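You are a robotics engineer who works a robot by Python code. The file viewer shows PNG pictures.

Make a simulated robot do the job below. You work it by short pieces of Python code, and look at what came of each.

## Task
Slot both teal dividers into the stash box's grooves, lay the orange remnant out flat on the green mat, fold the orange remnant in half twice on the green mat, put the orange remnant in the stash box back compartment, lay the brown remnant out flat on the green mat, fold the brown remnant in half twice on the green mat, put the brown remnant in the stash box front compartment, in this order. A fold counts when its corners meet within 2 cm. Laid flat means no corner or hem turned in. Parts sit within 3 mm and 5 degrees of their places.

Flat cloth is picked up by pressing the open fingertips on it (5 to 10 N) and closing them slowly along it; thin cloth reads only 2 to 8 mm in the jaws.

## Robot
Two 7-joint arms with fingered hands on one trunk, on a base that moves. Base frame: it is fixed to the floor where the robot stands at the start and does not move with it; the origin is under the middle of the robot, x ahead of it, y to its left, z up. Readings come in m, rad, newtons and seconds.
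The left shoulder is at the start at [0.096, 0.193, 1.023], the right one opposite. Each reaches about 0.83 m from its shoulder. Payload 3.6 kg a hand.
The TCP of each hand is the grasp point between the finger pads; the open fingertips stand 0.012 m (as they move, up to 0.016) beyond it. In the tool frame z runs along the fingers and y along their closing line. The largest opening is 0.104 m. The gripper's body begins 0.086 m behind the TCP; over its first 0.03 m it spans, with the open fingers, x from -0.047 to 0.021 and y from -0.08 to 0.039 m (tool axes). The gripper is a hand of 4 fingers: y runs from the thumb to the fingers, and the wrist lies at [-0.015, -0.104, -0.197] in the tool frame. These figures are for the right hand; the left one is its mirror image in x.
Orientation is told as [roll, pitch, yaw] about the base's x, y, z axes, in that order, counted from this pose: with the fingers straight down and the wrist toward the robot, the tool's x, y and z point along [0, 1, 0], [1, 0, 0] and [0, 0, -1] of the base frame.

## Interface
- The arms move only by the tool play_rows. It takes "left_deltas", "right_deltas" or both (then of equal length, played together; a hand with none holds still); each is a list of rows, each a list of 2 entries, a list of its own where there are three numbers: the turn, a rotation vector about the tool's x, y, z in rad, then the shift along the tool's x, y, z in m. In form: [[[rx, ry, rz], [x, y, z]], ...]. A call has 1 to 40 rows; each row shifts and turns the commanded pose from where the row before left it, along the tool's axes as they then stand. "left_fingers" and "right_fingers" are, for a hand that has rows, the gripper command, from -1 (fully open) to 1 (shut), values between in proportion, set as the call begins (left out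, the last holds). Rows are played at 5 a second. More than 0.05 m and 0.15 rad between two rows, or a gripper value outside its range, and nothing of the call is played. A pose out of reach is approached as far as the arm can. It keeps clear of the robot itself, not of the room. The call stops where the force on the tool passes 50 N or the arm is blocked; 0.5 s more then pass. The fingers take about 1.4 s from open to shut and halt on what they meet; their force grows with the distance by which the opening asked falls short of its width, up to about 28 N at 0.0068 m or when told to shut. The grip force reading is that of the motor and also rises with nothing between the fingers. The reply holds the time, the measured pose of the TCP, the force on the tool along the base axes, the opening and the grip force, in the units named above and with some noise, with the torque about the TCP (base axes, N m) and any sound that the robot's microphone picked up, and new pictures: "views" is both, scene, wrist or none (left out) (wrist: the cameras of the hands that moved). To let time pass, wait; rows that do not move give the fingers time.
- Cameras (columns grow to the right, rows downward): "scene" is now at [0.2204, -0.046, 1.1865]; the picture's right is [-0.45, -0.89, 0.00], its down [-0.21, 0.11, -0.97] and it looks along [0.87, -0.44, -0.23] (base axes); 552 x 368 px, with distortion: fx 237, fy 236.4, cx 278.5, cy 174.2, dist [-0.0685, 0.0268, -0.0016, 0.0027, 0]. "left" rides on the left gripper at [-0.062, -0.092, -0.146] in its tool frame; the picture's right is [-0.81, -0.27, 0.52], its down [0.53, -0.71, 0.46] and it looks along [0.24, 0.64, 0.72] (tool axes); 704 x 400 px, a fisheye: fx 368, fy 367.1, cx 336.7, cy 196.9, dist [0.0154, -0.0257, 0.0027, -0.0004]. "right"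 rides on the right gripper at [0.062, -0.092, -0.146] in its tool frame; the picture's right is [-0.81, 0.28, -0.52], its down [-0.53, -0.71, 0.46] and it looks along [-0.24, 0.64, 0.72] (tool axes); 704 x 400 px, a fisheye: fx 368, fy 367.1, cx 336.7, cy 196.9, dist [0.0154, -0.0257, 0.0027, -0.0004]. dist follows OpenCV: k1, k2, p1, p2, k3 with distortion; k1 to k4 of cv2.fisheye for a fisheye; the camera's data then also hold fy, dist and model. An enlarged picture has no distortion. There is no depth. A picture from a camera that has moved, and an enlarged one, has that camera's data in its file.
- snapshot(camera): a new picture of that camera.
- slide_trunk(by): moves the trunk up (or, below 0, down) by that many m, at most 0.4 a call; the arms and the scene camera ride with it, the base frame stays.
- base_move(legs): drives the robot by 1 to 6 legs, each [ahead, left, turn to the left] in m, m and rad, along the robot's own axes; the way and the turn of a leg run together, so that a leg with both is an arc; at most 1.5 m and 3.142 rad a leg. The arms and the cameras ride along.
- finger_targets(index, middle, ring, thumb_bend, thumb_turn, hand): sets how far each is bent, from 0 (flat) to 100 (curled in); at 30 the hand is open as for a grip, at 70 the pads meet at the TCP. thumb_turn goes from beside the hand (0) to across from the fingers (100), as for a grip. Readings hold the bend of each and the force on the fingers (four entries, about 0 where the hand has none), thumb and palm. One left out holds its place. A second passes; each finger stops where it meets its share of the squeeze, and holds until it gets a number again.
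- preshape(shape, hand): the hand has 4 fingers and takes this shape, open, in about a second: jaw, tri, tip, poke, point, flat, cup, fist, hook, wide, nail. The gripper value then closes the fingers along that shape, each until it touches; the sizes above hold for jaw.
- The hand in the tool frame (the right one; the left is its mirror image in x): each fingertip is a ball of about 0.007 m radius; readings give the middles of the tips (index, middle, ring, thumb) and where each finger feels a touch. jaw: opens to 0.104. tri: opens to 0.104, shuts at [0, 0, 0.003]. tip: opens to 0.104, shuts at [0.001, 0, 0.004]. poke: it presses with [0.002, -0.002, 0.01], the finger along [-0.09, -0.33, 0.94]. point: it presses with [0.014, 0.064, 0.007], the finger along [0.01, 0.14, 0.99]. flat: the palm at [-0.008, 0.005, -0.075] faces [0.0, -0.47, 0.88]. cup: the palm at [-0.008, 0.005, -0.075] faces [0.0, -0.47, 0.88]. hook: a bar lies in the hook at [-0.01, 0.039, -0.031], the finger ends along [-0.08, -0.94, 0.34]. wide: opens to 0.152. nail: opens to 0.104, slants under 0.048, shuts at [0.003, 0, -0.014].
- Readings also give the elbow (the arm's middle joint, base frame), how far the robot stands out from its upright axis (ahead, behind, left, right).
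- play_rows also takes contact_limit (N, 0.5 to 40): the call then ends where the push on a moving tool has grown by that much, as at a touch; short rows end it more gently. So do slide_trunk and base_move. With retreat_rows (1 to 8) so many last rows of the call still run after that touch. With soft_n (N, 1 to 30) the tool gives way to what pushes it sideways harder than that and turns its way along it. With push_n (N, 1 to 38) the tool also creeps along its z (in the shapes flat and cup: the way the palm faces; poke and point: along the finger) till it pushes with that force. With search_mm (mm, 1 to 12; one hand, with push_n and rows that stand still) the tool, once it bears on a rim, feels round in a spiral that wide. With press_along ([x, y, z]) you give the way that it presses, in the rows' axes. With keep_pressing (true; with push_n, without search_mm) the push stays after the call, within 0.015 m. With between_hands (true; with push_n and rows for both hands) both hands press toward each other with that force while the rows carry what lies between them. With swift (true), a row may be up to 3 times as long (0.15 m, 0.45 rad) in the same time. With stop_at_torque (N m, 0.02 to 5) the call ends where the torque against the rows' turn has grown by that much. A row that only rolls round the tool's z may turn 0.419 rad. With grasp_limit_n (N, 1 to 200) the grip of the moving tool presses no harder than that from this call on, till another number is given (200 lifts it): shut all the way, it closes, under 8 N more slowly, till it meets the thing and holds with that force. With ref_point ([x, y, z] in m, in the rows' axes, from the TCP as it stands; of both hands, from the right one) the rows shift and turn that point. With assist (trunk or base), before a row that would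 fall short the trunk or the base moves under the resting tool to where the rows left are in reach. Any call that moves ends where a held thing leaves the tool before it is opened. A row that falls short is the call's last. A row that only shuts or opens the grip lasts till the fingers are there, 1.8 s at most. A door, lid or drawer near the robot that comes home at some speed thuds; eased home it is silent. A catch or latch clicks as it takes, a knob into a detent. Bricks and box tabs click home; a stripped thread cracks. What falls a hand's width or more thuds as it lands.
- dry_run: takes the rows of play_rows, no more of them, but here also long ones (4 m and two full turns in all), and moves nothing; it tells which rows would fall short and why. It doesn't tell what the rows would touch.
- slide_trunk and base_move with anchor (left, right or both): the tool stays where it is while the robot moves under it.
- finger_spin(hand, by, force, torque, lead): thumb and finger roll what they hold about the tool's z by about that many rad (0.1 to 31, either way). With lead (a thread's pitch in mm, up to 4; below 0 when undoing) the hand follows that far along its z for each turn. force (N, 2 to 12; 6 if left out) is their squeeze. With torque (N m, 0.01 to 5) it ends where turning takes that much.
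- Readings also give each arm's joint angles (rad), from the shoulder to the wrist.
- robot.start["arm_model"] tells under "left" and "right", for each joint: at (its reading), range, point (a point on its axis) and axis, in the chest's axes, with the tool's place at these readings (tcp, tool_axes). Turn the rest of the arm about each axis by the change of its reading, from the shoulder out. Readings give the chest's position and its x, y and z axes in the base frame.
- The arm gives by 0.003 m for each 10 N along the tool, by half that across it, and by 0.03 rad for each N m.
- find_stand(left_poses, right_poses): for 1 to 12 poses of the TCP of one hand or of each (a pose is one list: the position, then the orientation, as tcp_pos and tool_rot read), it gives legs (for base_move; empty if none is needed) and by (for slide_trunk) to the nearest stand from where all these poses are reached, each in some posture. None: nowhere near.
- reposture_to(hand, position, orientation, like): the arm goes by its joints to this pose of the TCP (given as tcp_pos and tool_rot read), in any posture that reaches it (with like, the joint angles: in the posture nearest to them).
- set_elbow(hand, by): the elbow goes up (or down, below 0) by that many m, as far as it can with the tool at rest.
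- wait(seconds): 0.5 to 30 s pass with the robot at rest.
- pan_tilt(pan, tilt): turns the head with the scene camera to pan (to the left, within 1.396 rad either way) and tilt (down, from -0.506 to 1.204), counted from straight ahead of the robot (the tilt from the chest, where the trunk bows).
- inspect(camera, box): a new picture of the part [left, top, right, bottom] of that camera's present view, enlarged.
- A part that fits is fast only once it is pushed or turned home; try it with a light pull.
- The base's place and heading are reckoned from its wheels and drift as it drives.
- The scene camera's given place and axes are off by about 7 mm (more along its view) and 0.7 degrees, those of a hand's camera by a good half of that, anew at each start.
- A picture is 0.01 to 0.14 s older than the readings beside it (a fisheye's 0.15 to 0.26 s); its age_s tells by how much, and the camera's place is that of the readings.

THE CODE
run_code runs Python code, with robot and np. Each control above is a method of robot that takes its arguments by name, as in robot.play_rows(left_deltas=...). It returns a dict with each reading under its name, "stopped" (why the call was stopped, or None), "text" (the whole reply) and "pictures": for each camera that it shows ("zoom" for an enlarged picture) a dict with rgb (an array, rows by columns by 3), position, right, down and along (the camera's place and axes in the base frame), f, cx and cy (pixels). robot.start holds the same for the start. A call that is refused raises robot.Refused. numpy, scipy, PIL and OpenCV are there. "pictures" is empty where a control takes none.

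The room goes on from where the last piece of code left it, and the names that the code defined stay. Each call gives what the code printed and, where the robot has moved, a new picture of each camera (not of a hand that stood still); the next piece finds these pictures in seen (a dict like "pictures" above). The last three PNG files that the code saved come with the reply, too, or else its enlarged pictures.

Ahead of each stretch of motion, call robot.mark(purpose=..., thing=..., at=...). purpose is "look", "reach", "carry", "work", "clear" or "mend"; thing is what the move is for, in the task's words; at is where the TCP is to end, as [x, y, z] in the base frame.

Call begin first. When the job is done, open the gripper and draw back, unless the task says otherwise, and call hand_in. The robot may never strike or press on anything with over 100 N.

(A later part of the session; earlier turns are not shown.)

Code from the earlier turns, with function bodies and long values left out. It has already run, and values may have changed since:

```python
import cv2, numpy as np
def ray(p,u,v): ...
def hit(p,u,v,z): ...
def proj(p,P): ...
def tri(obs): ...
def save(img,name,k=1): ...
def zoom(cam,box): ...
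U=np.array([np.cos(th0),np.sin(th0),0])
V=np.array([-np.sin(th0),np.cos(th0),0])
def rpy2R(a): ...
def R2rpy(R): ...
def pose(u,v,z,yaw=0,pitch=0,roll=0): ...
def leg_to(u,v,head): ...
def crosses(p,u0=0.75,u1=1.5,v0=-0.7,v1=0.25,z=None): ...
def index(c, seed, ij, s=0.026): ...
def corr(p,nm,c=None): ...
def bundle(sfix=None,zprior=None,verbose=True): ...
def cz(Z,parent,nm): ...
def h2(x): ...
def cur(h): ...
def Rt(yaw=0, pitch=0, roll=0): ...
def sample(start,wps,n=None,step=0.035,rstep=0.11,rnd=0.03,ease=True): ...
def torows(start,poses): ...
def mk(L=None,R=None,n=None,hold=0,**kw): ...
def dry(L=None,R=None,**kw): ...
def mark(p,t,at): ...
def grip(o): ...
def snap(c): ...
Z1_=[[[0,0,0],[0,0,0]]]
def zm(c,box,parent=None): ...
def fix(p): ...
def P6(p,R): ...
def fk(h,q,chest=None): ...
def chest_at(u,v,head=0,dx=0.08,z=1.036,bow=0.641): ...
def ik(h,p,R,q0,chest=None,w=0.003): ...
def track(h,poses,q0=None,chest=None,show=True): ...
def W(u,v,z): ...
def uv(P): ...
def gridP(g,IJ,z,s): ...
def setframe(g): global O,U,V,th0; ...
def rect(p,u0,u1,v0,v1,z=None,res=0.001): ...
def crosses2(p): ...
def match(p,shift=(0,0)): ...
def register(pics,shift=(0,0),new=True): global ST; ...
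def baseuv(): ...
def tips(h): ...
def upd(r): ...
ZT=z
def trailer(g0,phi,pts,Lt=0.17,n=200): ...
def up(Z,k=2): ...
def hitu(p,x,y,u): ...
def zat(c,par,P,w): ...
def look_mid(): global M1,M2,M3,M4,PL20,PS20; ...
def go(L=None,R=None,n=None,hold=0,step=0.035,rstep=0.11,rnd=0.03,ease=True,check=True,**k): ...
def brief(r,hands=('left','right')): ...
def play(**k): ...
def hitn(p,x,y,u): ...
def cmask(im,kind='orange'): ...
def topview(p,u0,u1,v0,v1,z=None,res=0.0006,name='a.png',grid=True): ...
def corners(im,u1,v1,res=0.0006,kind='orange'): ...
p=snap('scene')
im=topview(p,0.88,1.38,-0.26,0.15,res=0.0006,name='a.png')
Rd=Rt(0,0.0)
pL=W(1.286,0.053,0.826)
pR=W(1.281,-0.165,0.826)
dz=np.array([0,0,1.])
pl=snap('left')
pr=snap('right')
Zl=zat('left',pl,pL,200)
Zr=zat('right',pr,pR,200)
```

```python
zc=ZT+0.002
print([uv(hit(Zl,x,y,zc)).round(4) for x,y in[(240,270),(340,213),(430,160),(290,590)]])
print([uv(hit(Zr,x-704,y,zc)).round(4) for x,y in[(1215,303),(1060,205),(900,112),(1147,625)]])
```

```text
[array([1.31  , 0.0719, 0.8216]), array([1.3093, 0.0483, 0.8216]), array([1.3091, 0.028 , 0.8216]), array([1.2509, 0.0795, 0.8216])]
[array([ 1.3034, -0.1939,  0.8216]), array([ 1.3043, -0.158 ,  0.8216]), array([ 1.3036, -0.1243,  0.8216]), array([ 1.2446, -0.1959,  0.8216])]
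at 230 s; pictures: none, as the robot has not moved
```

```python
pL=W(1.2895,0.054,0.828);pR=W(1.2838,-0.168,0.828)
mark('reach','orange remnant far corners',pL)
r=go(L=[(pL+0.008*dz,Rd),(pL,Rd)],R=[(pR+0.008*dz,Rd),(pR,Rd)],n=4,rnd=0.002,contact_limit=3)
mark('work','orange remnant far corners',pL)
r=play(left_deltas=Z1_*3,right_deltas=Z1_*3,push_n=6)
tips('left');tips('right')
r=play(left_deltas=Z1_*12,right_deltas=Z1_*12,left_fingers=1,right_fingers=1,grasp_limit_n=7,push_n=6)
tips('left');tips('right')
pl=snap('left');pr=snap('right')
Zl=zat('left',pl,pL+0.01*dz,200);Zr=zat('right',pr,pR+0.01*dz,200)
save(np.hstack([Zl['rgb'],Zr['rgb']]),'a.png')
```

```text
t 231.1 stopped stopped in row 4 (right hand): the force on the tool changed by as much as was asked; the commanded pose now lies on the row's line, as far along as the tool got
left [1.2893 0.0535 0.8332] F [0.0, -0.5, 0.1] open 0.0455 gf 0.2 ff [0.0, 0.0, 0.0, 0.0, 0.1, 0.0] elb [0.92 0.18 1.07] q [ 1.66  0.28 -1.21  0.8   0.77 -0.92  0.62]
right [ 1.2837 -0.1678  0.8317] F [-1.3, -0.2, -0.6] open 0.0455 gf 0.2 ff [0.0, 0.0, 0.0, 0.0, 0.0, 0.1] elb [ 0.92 -0.31  1.08] q [ 1.71  0.21 -1.36  0.78  0.83 -0.9   0.7 ]
t 231.8 stopped None
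left [1.289  0.0543 0.8316] F [0.0, 0.7, 5.6] open 0.0457 gf 0.2 ff [0.6, 0.5, 0.0, 0.0, 0.0, 0.0] elb [0.92 0.18 1.07] q [ 1.66  0.27 -1.21  0.79  0.77 -0.92  0.61]
right [ 1.2836 -0.1677  0.8313] F [0.1, 0.2, 6.9] open 0.0459 gf 0.0 ff [0.0, 0.8, 0.0, 0.0, 0.1, 0.0] elb [ 0.92 -0.3   1.08] q [ 1.71  0.21 -1.35  0.76  0.84 -0.89  0.7 ]
tips uv [[1.319, 0.0458, 0.8272], [1.3191, 0.0631, 0.8276], [1.2822, 0.0791, 0.8867], [1.2566, 0.0542, 0.8275]]
touch [[1.3205, 0.0409, 0.8198], [1.3174, 0.0681, 0.8198], None, None]
tips uv [[1.3133, -0.1586, 0.8278], [1.3137, -0.1766, 0.8275], [1.2772, -0.1926, 0.8877], [1.2529, -0.1676, 0.8288]]
touch [None, [1.3132, -0.1808, 0.8194], None, None]
t 235.2 stopped None
left [1.2899 0.0526 0.8348] F [-0.7, -0.1, 6.9] open 0.0 gf 6.9 ff [0.0, 0.1, 0.0, 0.1, 1.2, 0.0] elb [0.92 0.17 1.07] q [ 1.66  0.27 -1.21  0.79  0.77 -0.92  0.62]
right [ 1.2843 -0.1674  0.8326] F [-2.0, -0.2, 5.7] open 0.0002 gf 6.9 ff [0.0, 0.1, 0.0, 0.0, 0.0, 0.0] elb [ 0.92 -0.3   1.08] q [ 1.71  0.21 -1.35  0.77  0.83 -0.9   0.7 ]
tips uv [[1.2911, 0.0441, 0.8311], [1.2921, 0.062, 0.831], [1.285, 0.0778, 0.8994], [1.2788, 0.0532, 0.8308]]
touch [None, None, None, [1.2728, 0.0495, 0.8213]]
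tips uv [[1.2846, -0.1589, 0.8292], [1.2873, -0.1766, 0.8286], [1.2788, -0.1923, 0.8979], [1.2723, -0.1691, 0.8287]]
at 235 s; pictures: scene, right, left, a.png
```

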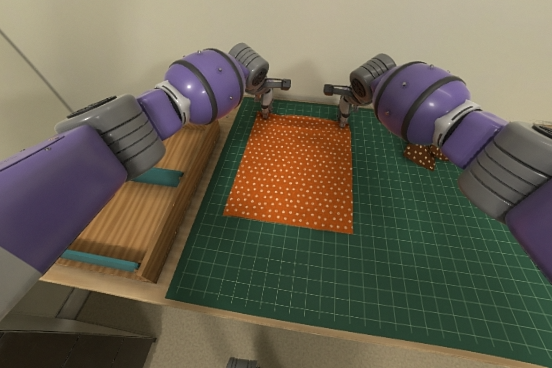

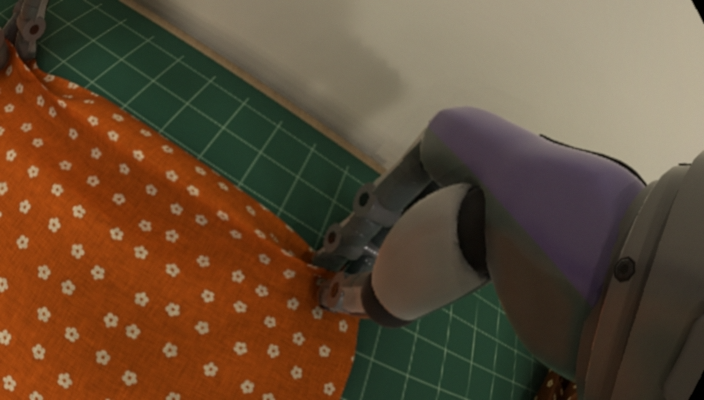

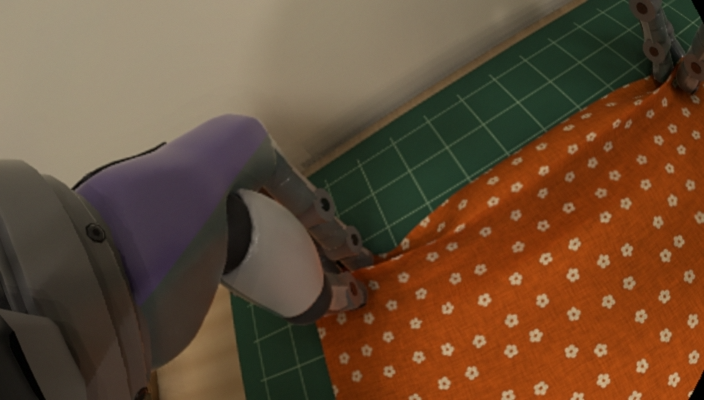

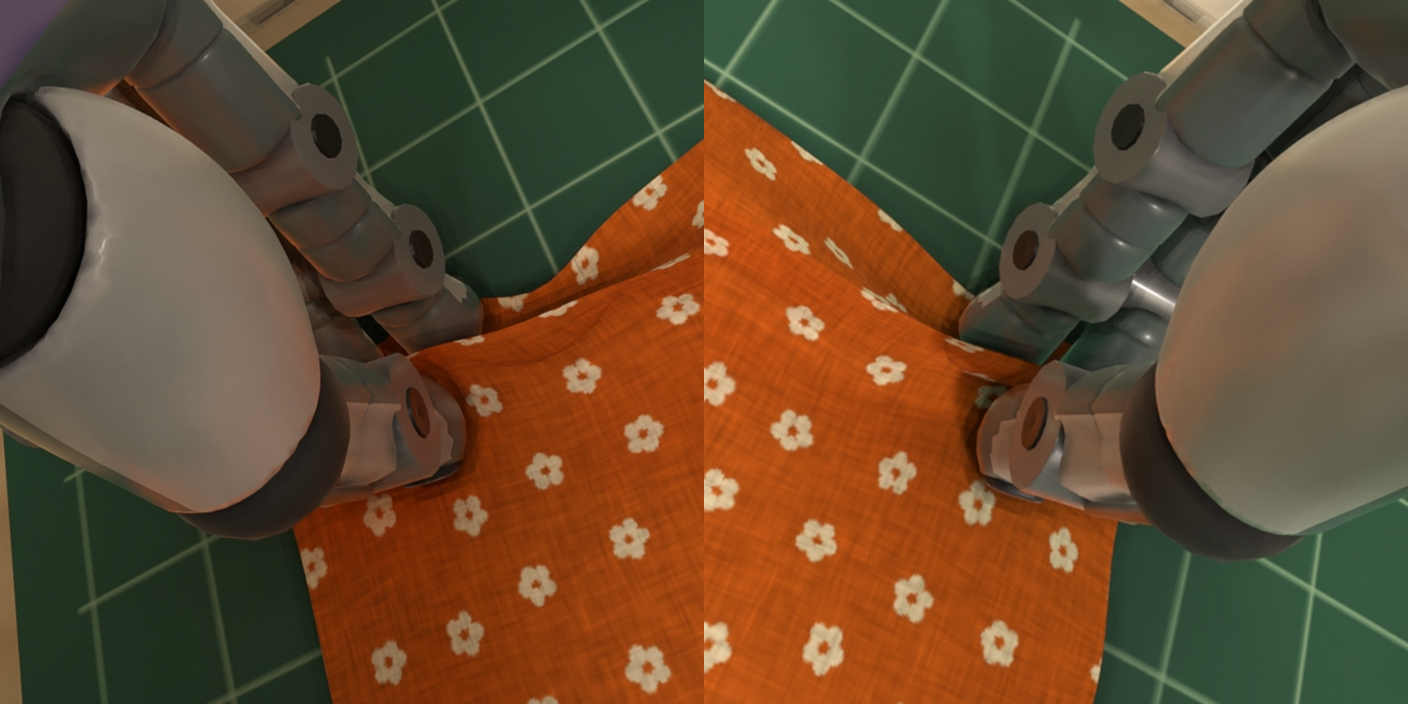

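```python
p=snap('scene')
im=topview(p,0.88,1.38,-0.26,0.15,res=0.0006,name='b.png')
C1=corners(im,1.38,0.15);print(C1)
mark('work','orange remnant, first fold',W(1.15,0.057,0.965))
r=go(L=[(W(1.283,0.055,0.852),Rd),(W(1.16,0.058,0.965),Rd)],R=[(W(1.278,-0.168,0.852),Rd),(W(1.158,-0.167,0.965),Rd)],step=0.025,rnd=0.015,grasp_limit_n=10)
pl=snap('left');pr=snap('right')
Zl=zat('left',pl,cur('left')[0]-0.01*dz,240);Zr=zat('right',pr,cur('right')[0]-0.01*dz,240)
save(np.hstack([Zl['rgb'],Zr['rgb']]),'a.png')
p=snap('scene');Z=zat('scene',p,W(1.13,-0.055,0.9),230);save(Z['rgb'],'c.png',2)
```

```text
{'FL': array([1.3026, 0.0816]), 'FR': array([ 1.2876, -0.189 ]), 'NL': array([0.9504, 0.0882]), 'NR': array([ 0.9468, -0.1848])}
t 237.9 stopped None
left [1.1596 0.0589 0.9596] F [-1.6, -1.7, -0.3] open 0.0 gf 10.0 ff [0.0, 0.1, 0.0, 0.0, 0.0, 0.0] elb [0.88 0.3  1.09] q [ 1.68  0.68 -1.13  1.76  0.79 -1.44  0.96]
right [ 1.157  -0.1675  0.9614] F [1.2, 1.7, 0.1] open 0.0002 gf 10.0 ff [0.0, 0.0, 0.0, 0.0, 0.1, 0.0] elb [ 0.89 -0.42  1.12] q [ 1.8   0.6  -1.29  1.73  0.81 -1.42  1.08]
at 238 s; pictures: scene, right, left, b.png, a.png, c.png
```

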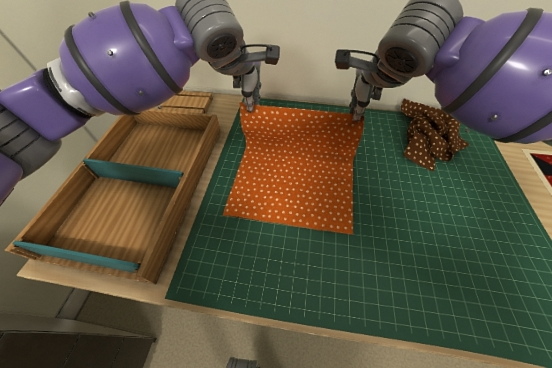

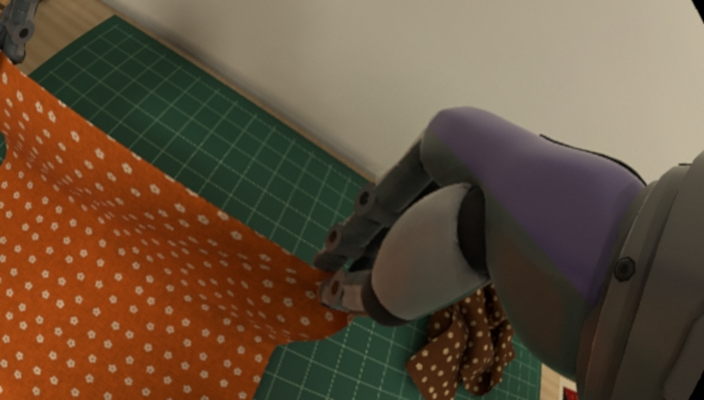

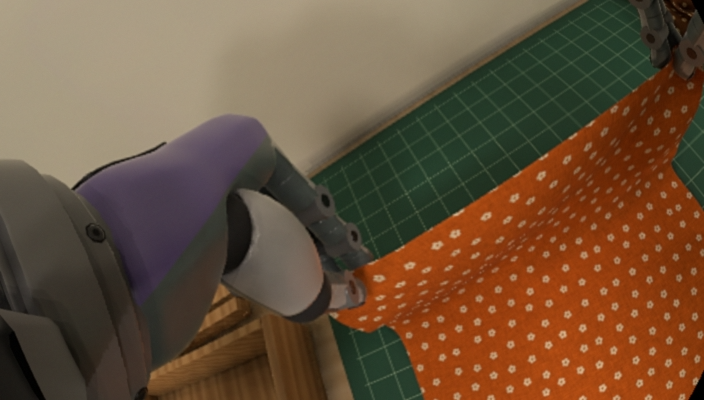

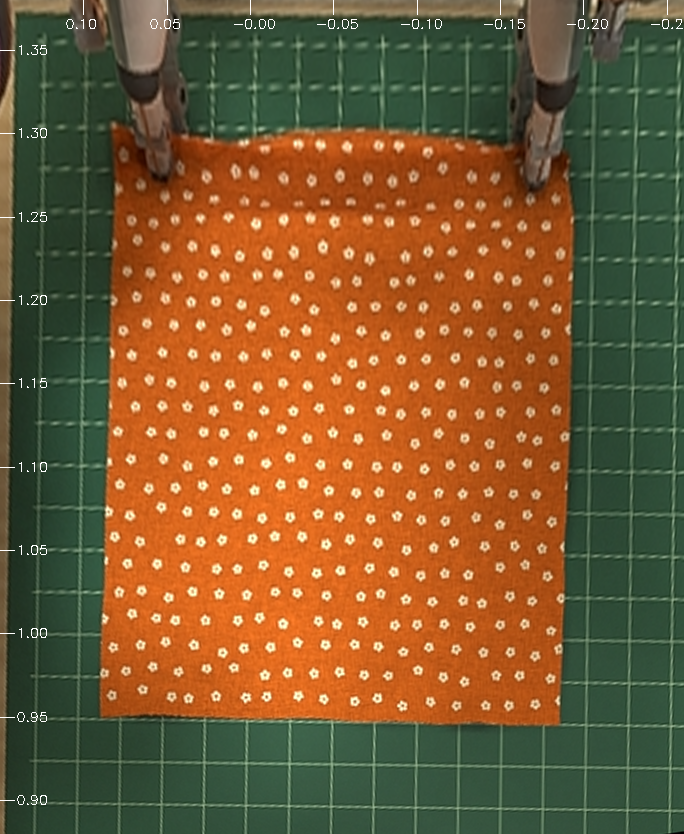

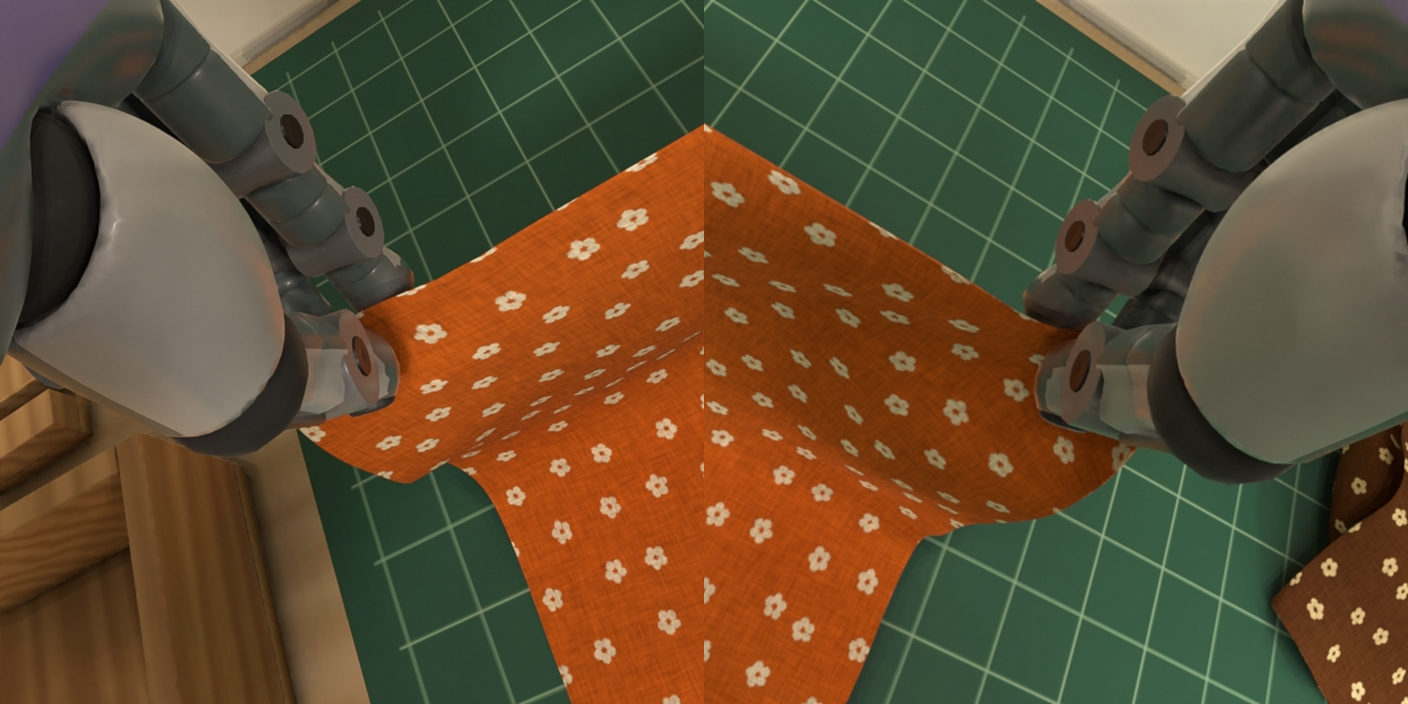

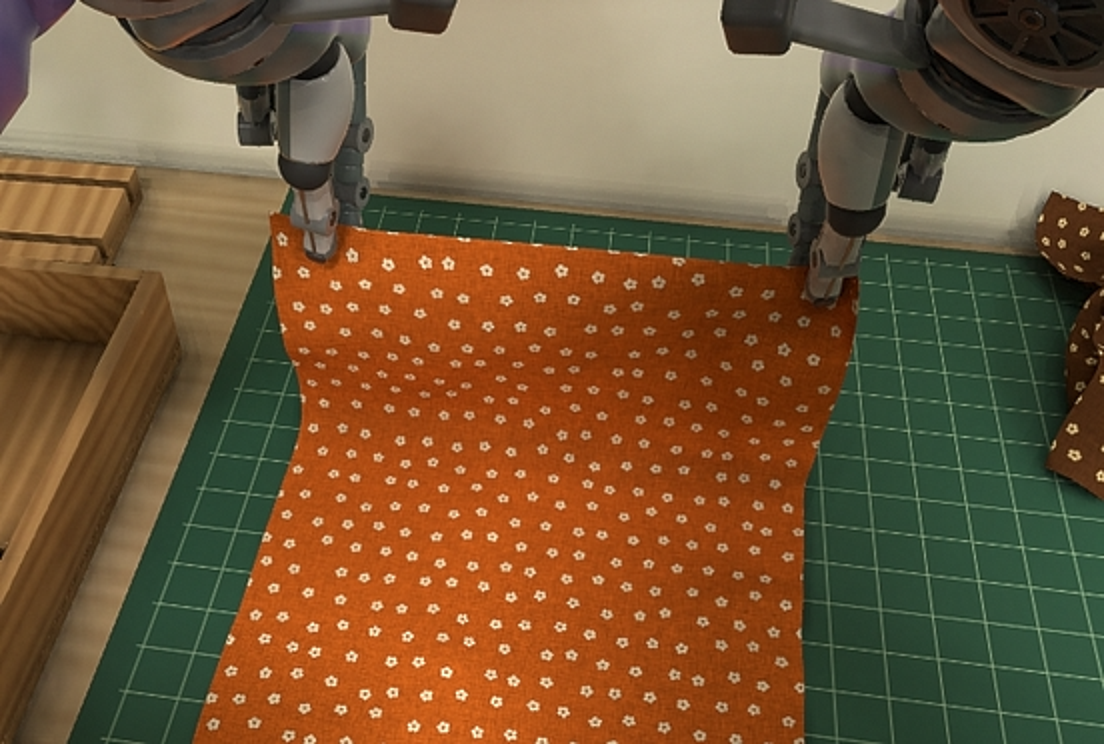

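```python
Zl=zat('left',pl,cur('right')[0]-0.01*dz,130);Zr=zat('right',pr,cur('left')[0]-0.01*dz,130)
save(np.hstack([Zl['rgb'],Zr['rgb']]),'a.png')
Z1=zat('scene',p,cur('left')[0]-0.01*dz,60);Z2=zat('scene',p,cur('right')[0]-0.01*dz,60)
save(np.hstack([Z1['rgb'],Z2['rgb']]),'b.png')
```

```text
at 238 s; pictures: a.png, b.png
```

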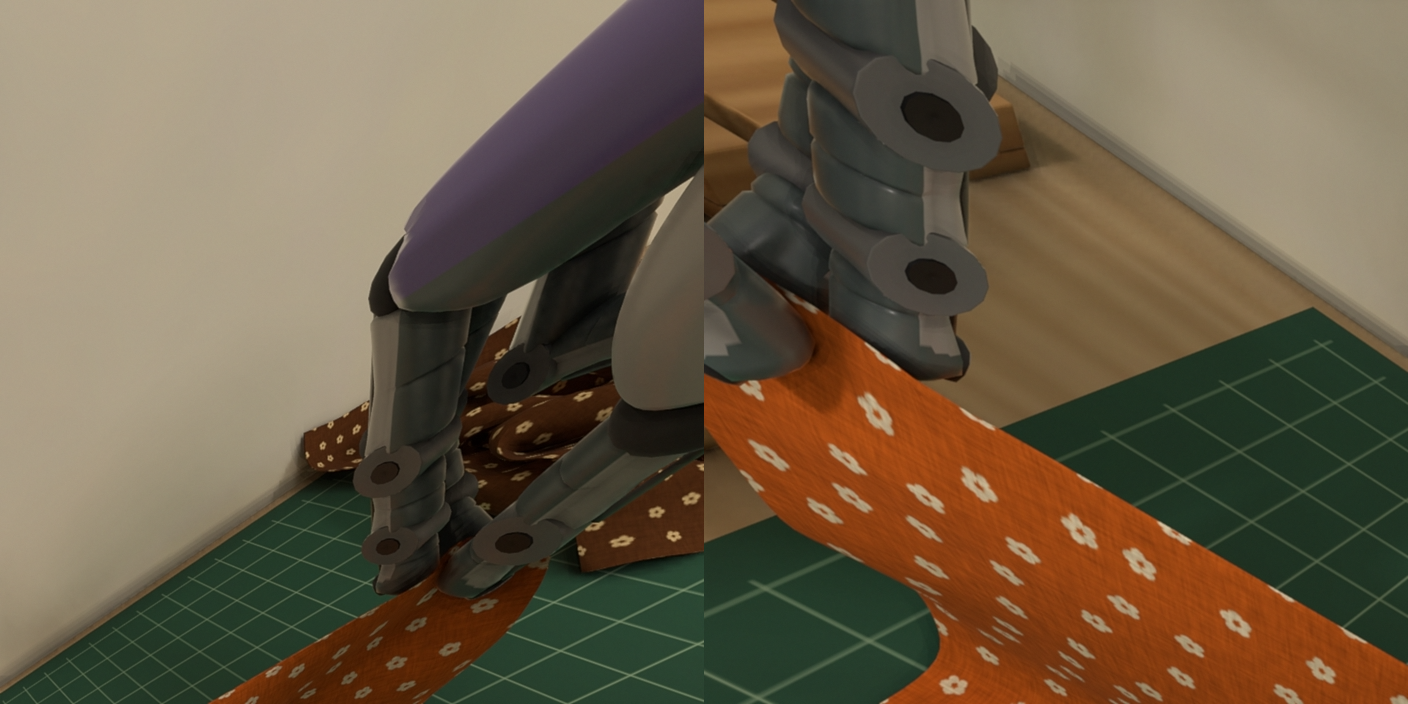

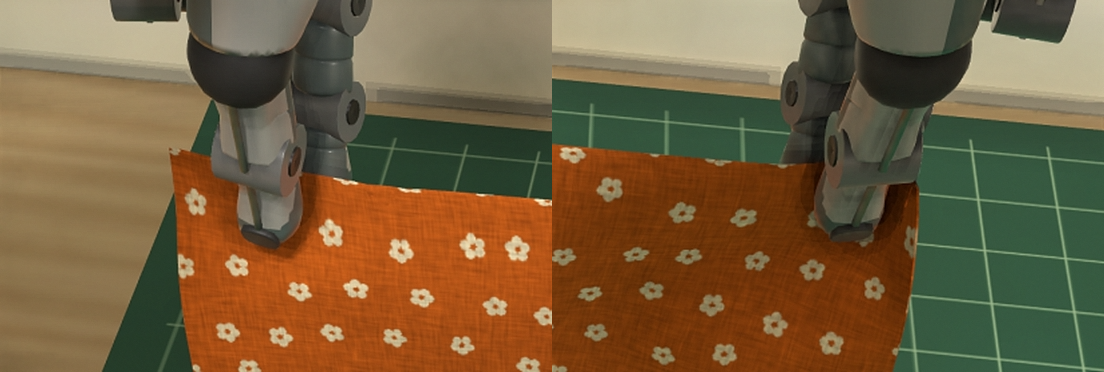

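```python
tips('left');tips('right')
for Zx,pts,uu in[(Z1,[(170,148),(330,177),(550,198)],1.156),(Z2,[(0,145),(230,163),(365,182)],1.153)]:
    print([hitu(Zx,x,y,uu).round(4) for x,y in pts])
# triangulate the pair of flowers & neighbours
print([ (uv(X).round(4),e) for X,e in [tri([(Z1,471,245),(Zr,1078-704,530)]),tri([(Z1,517,248),(Zr,1139-704,563)]),tri([(Z1,330,233),(Zr,875-704,412)]),tri([(Z1,410,190),(Zr,978-704,418)])]])
```

```text
tips uv [[1.1619, 0.0498, 0.9555], [1.1619, 0.0682, 0.9558], [1.1561, 0.0834, 1.0257], [1.1485, 0.0596, 0.9556]]
tips uv [[1.1583, -0.1588, 0.957], [1.1594, -0.1782, 0.9576], [1.1524, -0.1923, 1.0269], [1.1462, -0.1671, 0.9576]]
[array([1.156 , 0.0843, 0.9622]), array([1.156 , 0.0456, 0.958 ]), array([ 1.156 , -0.0076,  0.9577])]
[array([ 1.153 , -0.1003,  0.9594]), array([ 1.153 , -0.1534,  0.9602]), array([ 1.153 , -0.1847,  0.9583])]
[(array([1.1481, 0.01  , 0.9474]), [0.0007, 0.0007]), (array([ 1.148 , -0.0012,  0.9479]), [0.0006, 0.0006]), (array([1.1491, 0.0449, 0.9465]), [0.0004, 0.0004]), (array([1.1505, 0.025 , 0.9603]), [0.0003, 0.0003])]
at 238 s; pictures: none, as the robot has not moved
```

```python
eL=W(0.997,0.062,0.841);eR=W(0.9935,-0.161,0.841)
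mark('work','orange remnant, first fold',eL)
r=go(L=[(W(1.11,0.060,0.955),Rd),(W(1.01,0.062,0.872),Rd),(eL,Rd)],R=[(W(1.107,-0.164,0.955),Rd),(W(1.007,-0.161,0.872),Rd),(eR,Rd)],step=0.025,rnd=0.02,hold=1)
pl=snap('left');pr=snap('right')
Zl=zat('left',pl,cur('left')[0]-0.01*dz,240);Zr=zat('right',pr,cur('right')[0]-0.01*dz,240)
save(np.hstack([Zl['rgb'],Zr['rgb']]),'a.png')
p=snap('scene');im=topview(p,0.88,1.2,-0.26,0.15,res=0.0005,name='b.png')
```

```text
t 240.8 stopped None
left [0.9972 0.0621 0.8425] F [-0.2, -0.4, 0.5] open 0.0 gf 10.0 ff [0.0, 0.0, 0.0, 0.0, 0.1, 0.0] elb [0.8  0.35 1.04] q [ 1.33  0.92 -1.3   2.3   0.41 -1.46  1.35]
right [ 0.9922 -0.1615  0.842 ] F [-0.3, 0.9, 0.2] open 0.0002 gf 10.0 ff [0.0, 0.0, 0.0, 0.0, 0.0, 0.0] elb [ 0.84 -0.46  1.05] q [ 1.5   0.76 -1.5   2.26  0.43 -1.52  1.48]
at 241 s; pictures: scene, right, left, a.png, b.png
```

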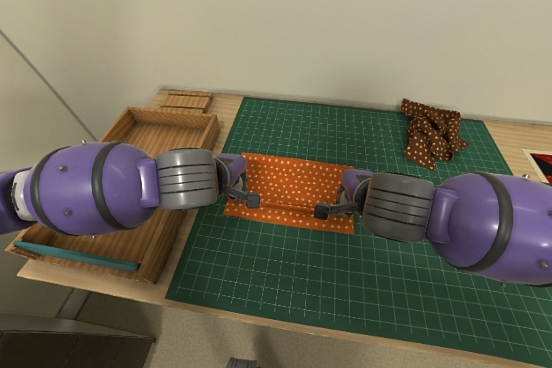

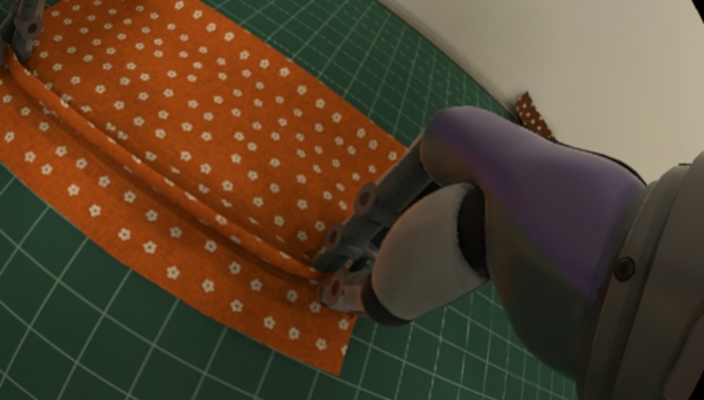

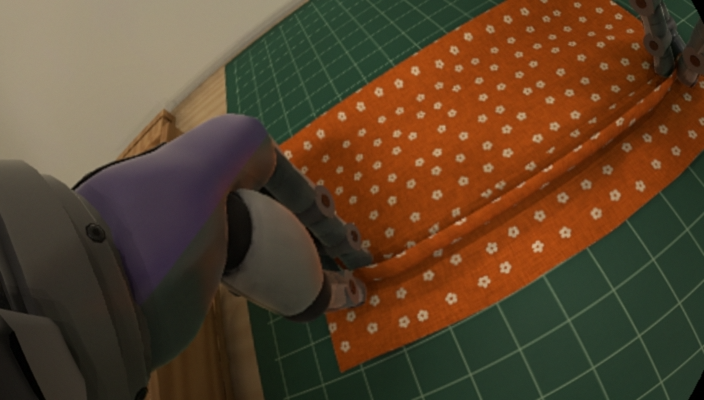

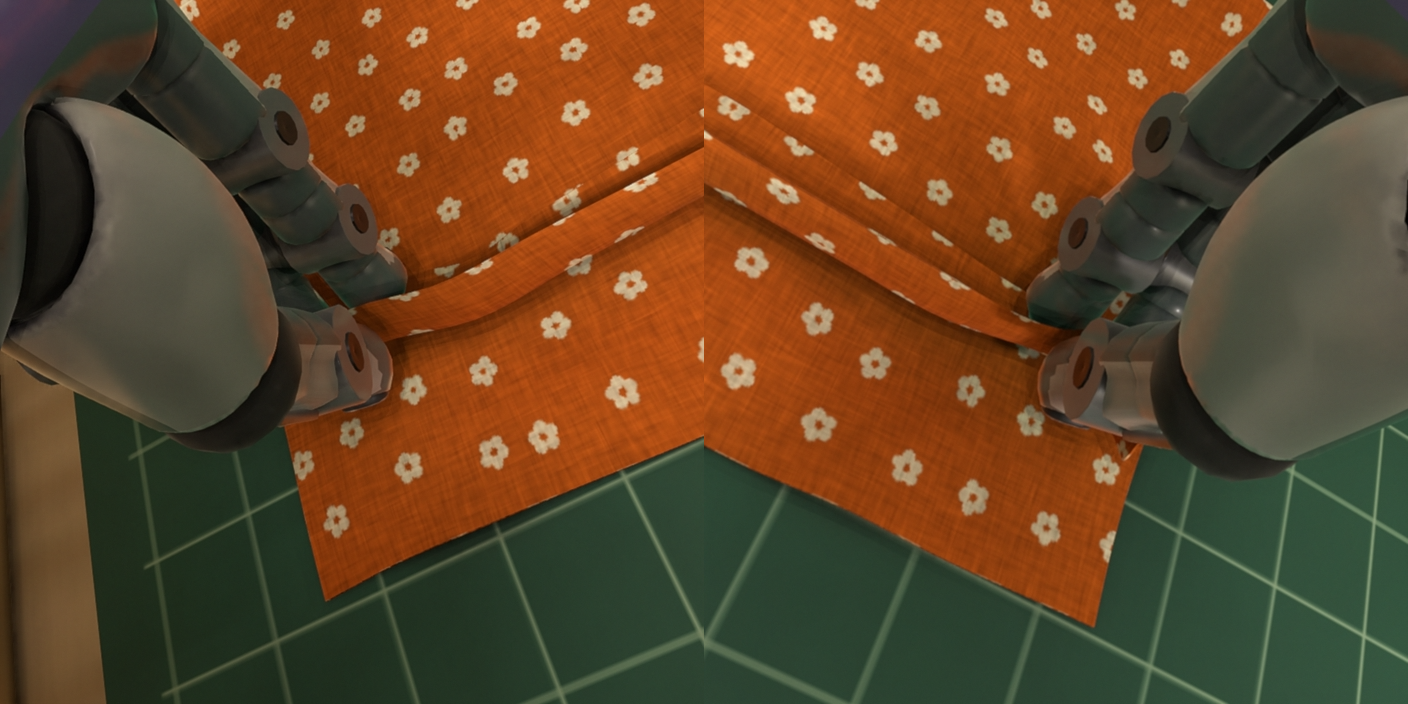

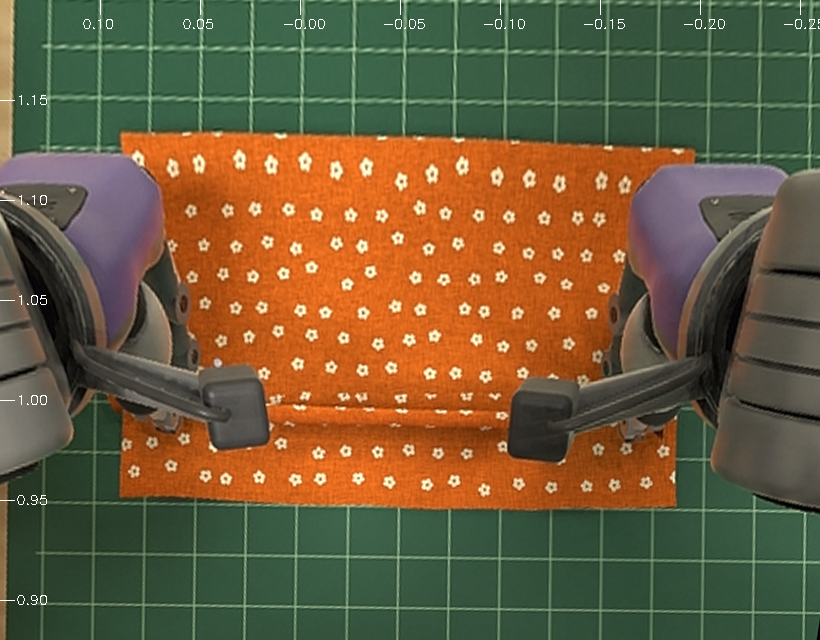

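```python
mark('clear','orange remnant, first fold',eL)
r=play(left_deltas=Z1_*4,right_deltas=Z1_*4,left_fingers=grip(0.05),right_fingers=grip(0.05))
pl=snap('left');pr=snap('right')
Zl=zat('left',pl,cur('left')[0]-0.01*dz,240);Zr=zat('right',pr,cur('right')[0]-0.01*dz,240)
save(np.hstack([Zl['rgb'],Zr['rgb']]),'a.png')
p=snap('scene');im=topview(p,0.88,1.2,-0.26,0.15,res=0.0005,name='b.png')
```

```text
t 242.7 stopped None
left [0.9975 0.0624 0.8423] F [-0.2, 0.3, -0.5] open 0.0484 gf 0.1 ff [0.0, 0.0, 0.0, 0.0, 0.0, 0.1] elb [0.8  0.35 1.04] q [ 1.33  0.92 -1.3   2.3   0.41 -1.45  1.35]
right [ 0.9926 -0.1614  0.842 ] F [-0.1, -0.2, -0.2] open 0.0496 gf 0.1 ff [0.0, 0.0, 0.0, 0.0, 0.1, 0.0] elb [ 0.84 -0.46  1.05] q [ 1.5   0.76 -1.5   2.26  0.43 -1.52  1.48]
at 243 s; pictures: scene, right, left, a.png, b.png
```

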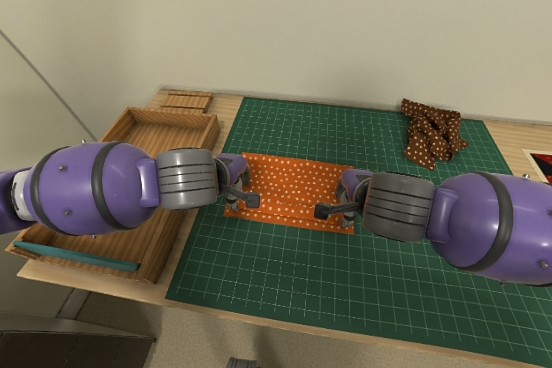

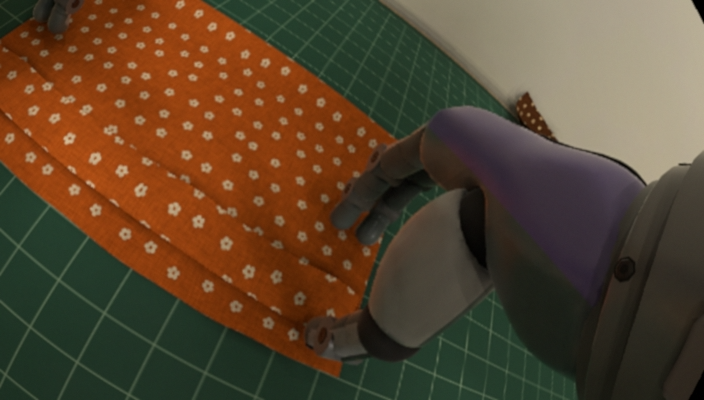

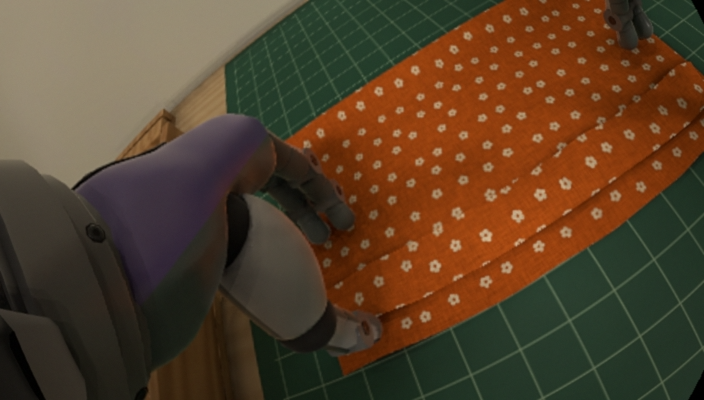

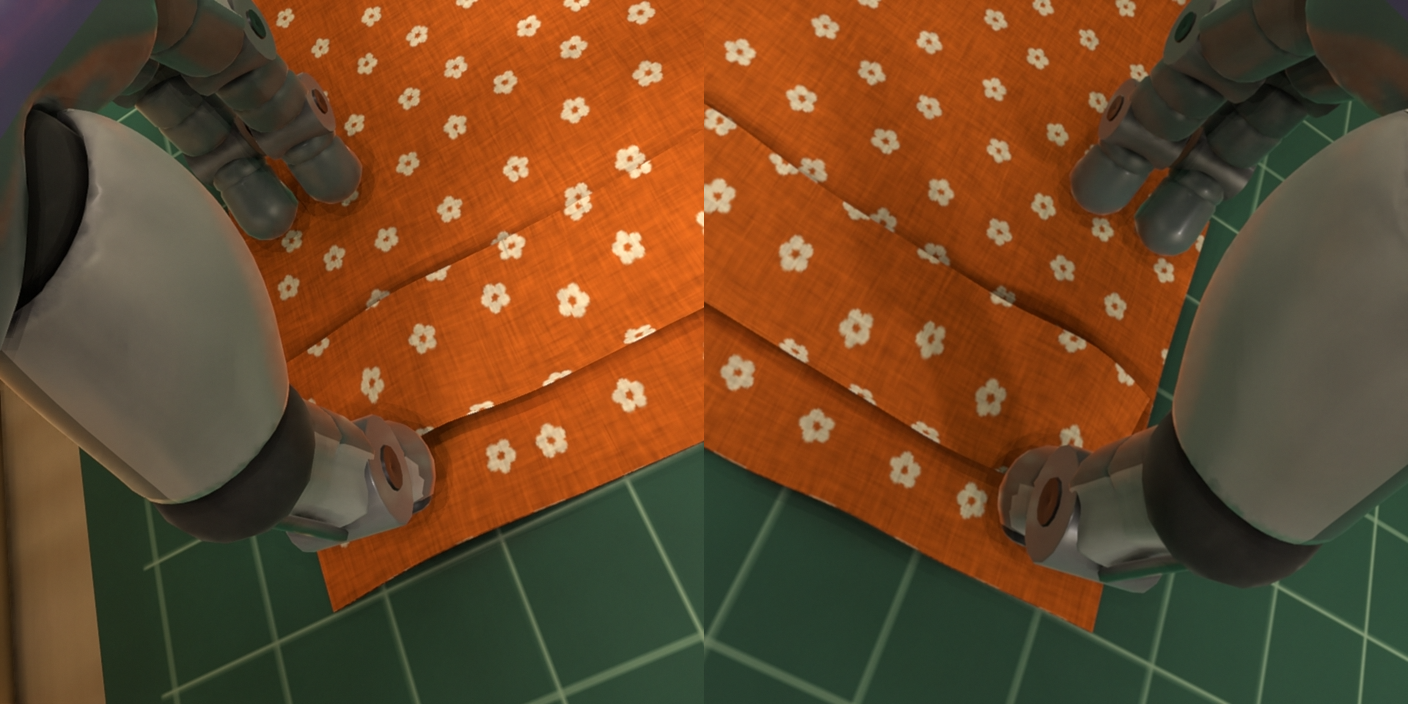

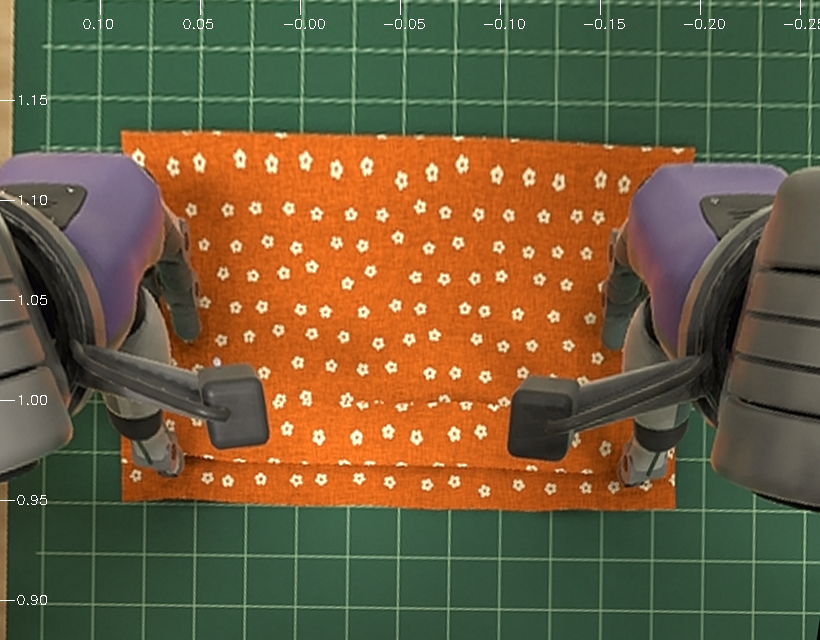

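```python
Zs=zat('scene',p,W(0.985,-0.05,0.825),110)
save(Zs['rgb'],'c.png',2)
Za=zat('left',pl,W(0.985,-0.03,0.825),200);Zb=zat('right',pr,W(0.985,-0.07,0.825),200)
save(np.hstack([Za['rgb'],Zb['rgb']]),'a.png')
```

```text
at 243 s; pictures: c.png, a.png
```

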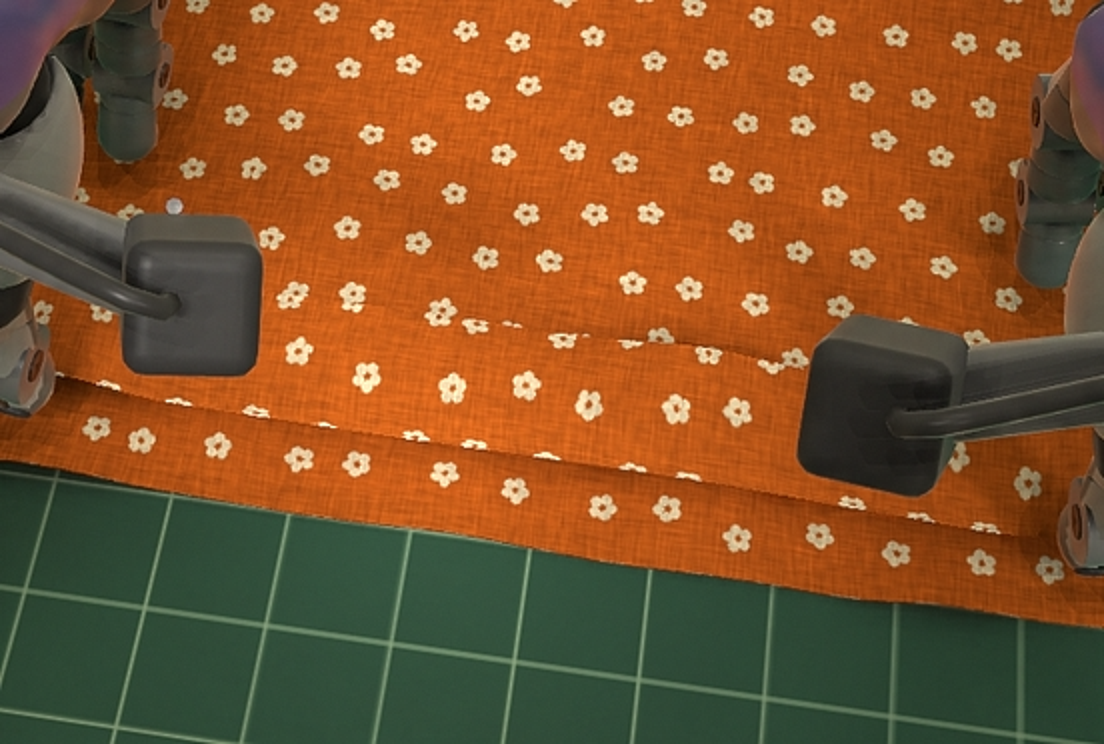

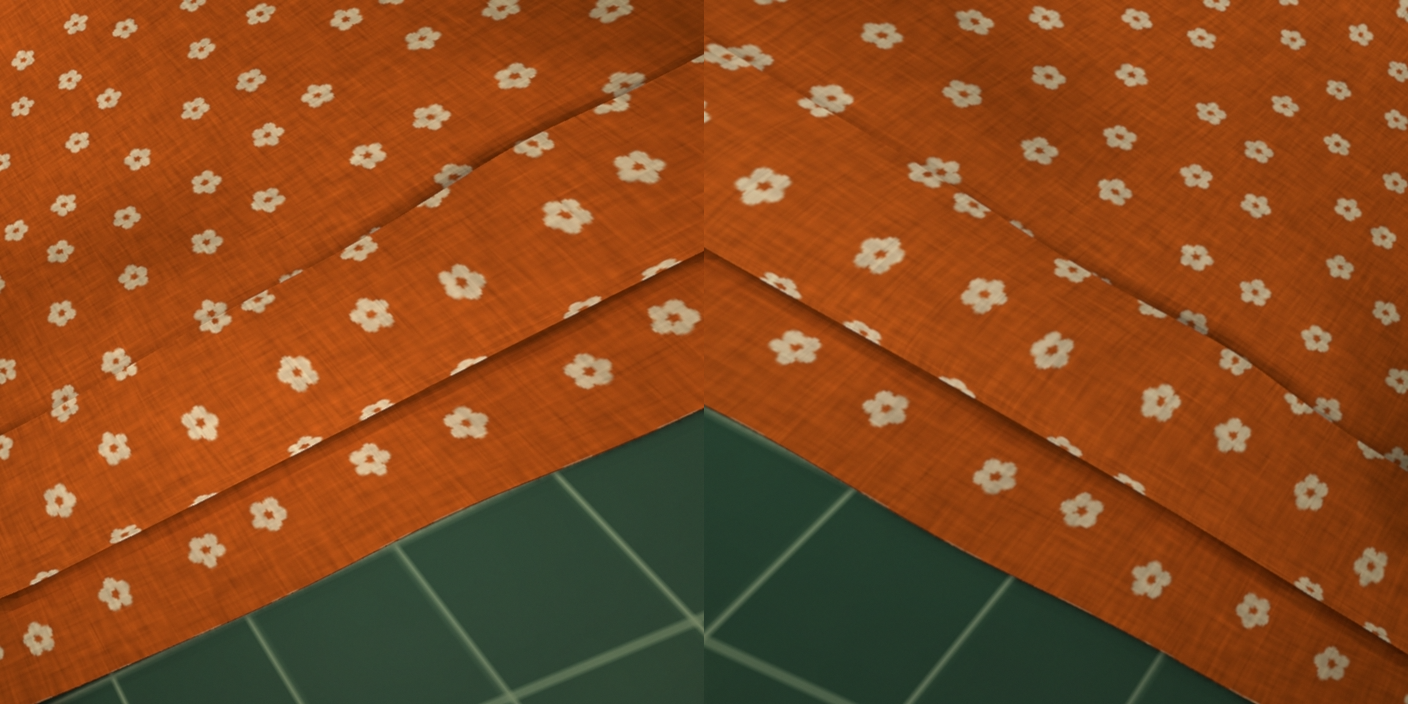

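```python
def T3(s,a,b):
    X,e=tri([(Zs,h2(s[0]),h2(s[1])),(Za,*a),(Zb,b[0]-704,b[1])]);return uv(X).round(4),e
print('flap',T3((452,387),(297,372),(879,254)),T3((526,385),(371,314),(984,295)),T3((588,404),(461,282),(1052,351)),T3((676,409),(566,215),(1160,402)))
print('hem',T3((475,325),(258,300),(971,205)),T3((563,340),(359,247),(1072,269)),T3((708,353),(534,144),(1236,361)))
print('crease',T3((475,443),(376,409),(862,331)),T3((547,455),(468,365),(956,385)))
print('bottom',T3((444,472),(369,459),(794,347)),T3((515,489),(466,423),(885,408)),T3((602,507),(588,371),(995,476)))
print('top',T3((485,258),(206,241),(1039,150)),T3((549,261),(267,199),(1114,191)),T3((632,282),(367,155),(1196,257)))
```

```text
flap (array([ 0.9815, -0.0289,  0.8212]), [0.0007, 0.0004, 0.0003]) (array([ 0.984 , -0.045 ,  0.8219]), [0.0008, 0.0004, 0.0004]) (array([ 0.9808, -0.0592,  0.8226]), [0.0011, 0.0005, 0.0007]) (array([ 0.982 , -0.0783,  0.8234]), [0.0013, 0.0004, 0.0009])
hem (array([ 0.9988, -0.0319,  0.82  ]), [0.0009, 0.0005, 0.0004]) (array([ 0.9973, -0.0519,  0.821 ]), [0.001, 0.0005, 0.0005]) (array([ 0.9968, -0.0844,  0.8234]), [0.0015, 0.0004, 0.0011])
crease (array([ 0.9693, -0.0355,  0.8196]), [0.0007, 0.0003, 0.0005]) (array([ 0.9686, -0.0514,  0.8198]), [0.0008, 0.0003, 0.0005])
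bottom (array([ 0.963 , -0.0297,  0.817 ]), [0.0007, 0.0003, 0.0005]) (array([ 0.961 , -0.0454,  0.8171]), [0.0008, 0.0003, 0.0006]) (array([ 0.9595, -0.0645,  0.8171]), [0.0011, 0.0004, 0.0008])
top (array([ 1.0174, -0.0318,  0.8189]), [0.001, 0.0005, 0.0005]) (array([ 1.0188, -0.0465,  0.8185]), [0.0011, 0.0005, 0.0006]) (array([ 1.0158, -0.066 ,  0.8184]), [0.0013, 0.0005, 0.0008])
at 243 s; pictures: none, as the robot has not moved
```

```python
aL=W(1.0045,0.062,0.831);aR=W(0.998,-0.161,0.831)
mark('mend','orange remnant, turned-back hem',aL)
r=go(L=[(aL+0.008*dz,Rd),(aL,Rd)],R=[(aR+0.008*dz,Rd),(aR,Rd)],n=3,rnd=0.002,contact_limit=2)
r=play(left_deltas=Z1_*3,right_deltas=Z1_*3,push_n=4)
tips('left');tips('right')
rows=[[[0,0,0],[0,0.008,0]],[[0,0,0],[0,0.004,0]]]+Z1_*2
r=play(left_deltas=rows,right_deltas=rows,left_fingers=grip(0.026),right_fingers=grip(0.026),push_n=4)
tips('left');tips('right')
def look(w=240,box=(0.88,1.2,-0.26,0.15)):
    global pl,pr,Zl,Zr,p,im
    pl=snap('left');pr=snap('right')
    Zl=zat('left',pl,cur('left')[0]-0.01*dz,w);Zr=zat('right',pr,cur('right')[0]-0.01*dz,w)
    save(np.hstack([Zl['rgb'],Zr['rgb']]),'a.png')
    p=snap('scene');im=topview(p,*box,res=0.0005,name='b.png')
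look()
```

```text
t 244.1 stopped stopped in row 3 (left hand): the force on the tool changed by as much as was asked; the commanded pose now lies on the row's line, as far along as the tool got
left [1.0038 0.0614 0.8329] F [0.2, 0.0, 1.1] open 0.0486 gf 0.0 ff [0.0, 0.1, 0.0, 0.1, 0.0, 0.0] elb [0.8  0.35 1.04] q [ 1.32  0.91 -1.3   2.26  0.4  -1.42  1.33]
right [ 0.9987 -0.1605  0.8344] F [1.9, -0.5, 0.3] open 0.0497 gf 0.1 ff [0.0, 0.1, 0.1, 0.0, 0.0, 0.0] elb [ 0.84 -0.46  1.04] q [ 1.48  0.75 -1.5   2.23  0.4  -1.5   1.48]
t 245.2 stopped None
left [1.004  0.0613 0.8327] F [0.3, 0.3, 4.2] open 0.0496 gf 0.1 ff [0.0, 0.0, 0.0, 0.0, 0.0, 0.1] elb [0.8  0.35 1.04] q [ 1.31  0.91 -1.3   2.26  0.4  -1.42  1.33]
right [ 1.0001 -0.1608  0.8319] F [-0.3, -0.3, 4.9] open 0.051 gf 0.1 ff [0.0, 0.0, 0.0, 0.0, 0.1, 0.0] elb [ 0.84 -0.46  1.05] q [ 1.48  0.75 -1.5   2.23  0.4  -1.5   1.48]
tips uv [[1.0361, 0.0518, 0.8297], [1.0361, 0.0703, 0.8288], [0.9962, 0.0868, 0.8886], [0.9705, 0.0613, 0.8291]]
tips uv [[1.0326, -0.1521, 0.8293], [1.0322, -0.1701, 0.8286], [0.9929, -0.1854, 0.8867], [0.9673, -0.161, 0.8291]]
t 246.6 stopped None
left [1.0171 0.0621 0.8318] F [1.0, -0.6, 2.3] open 0.0231 gf 4.7 ff [0.0, 0.0, 0.1, 0.0, 0.0, 0.0] elb [0.8  0.35 1.04] q [ 1.32  0.9  -1.29  2.22  0.42 -1.4   1.31]
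right [ 1.0117 -0.1604  0.832 ] F [0.9, -0.5, 2.4] open 0.0232 gf 6.5 ff [0.0, 0.0, 0.0, 0.0, 0.1, 0.0] elb [ 0.84 -0.46  1.05] q [ 1.49  0.74 -1.49  2.19  0.41 -1.48  1.46]
tips uv [[1.0315, 0.0538, 0.8293], [1.0327, 0.071, 0.83], [1.0113, 0.0863, 0.8942], [1.0066, 0.0614, 0.8319]]
tips uv [[1.0276, -0.1526, 0.829], [1.0284, -0.1691, 0.8303], [1.004, -0.1856, 0.8944], [1.0014, -0.1597, 0.8318]]
at 248 s; pictures: scene, right, left, a.png, b.png
```

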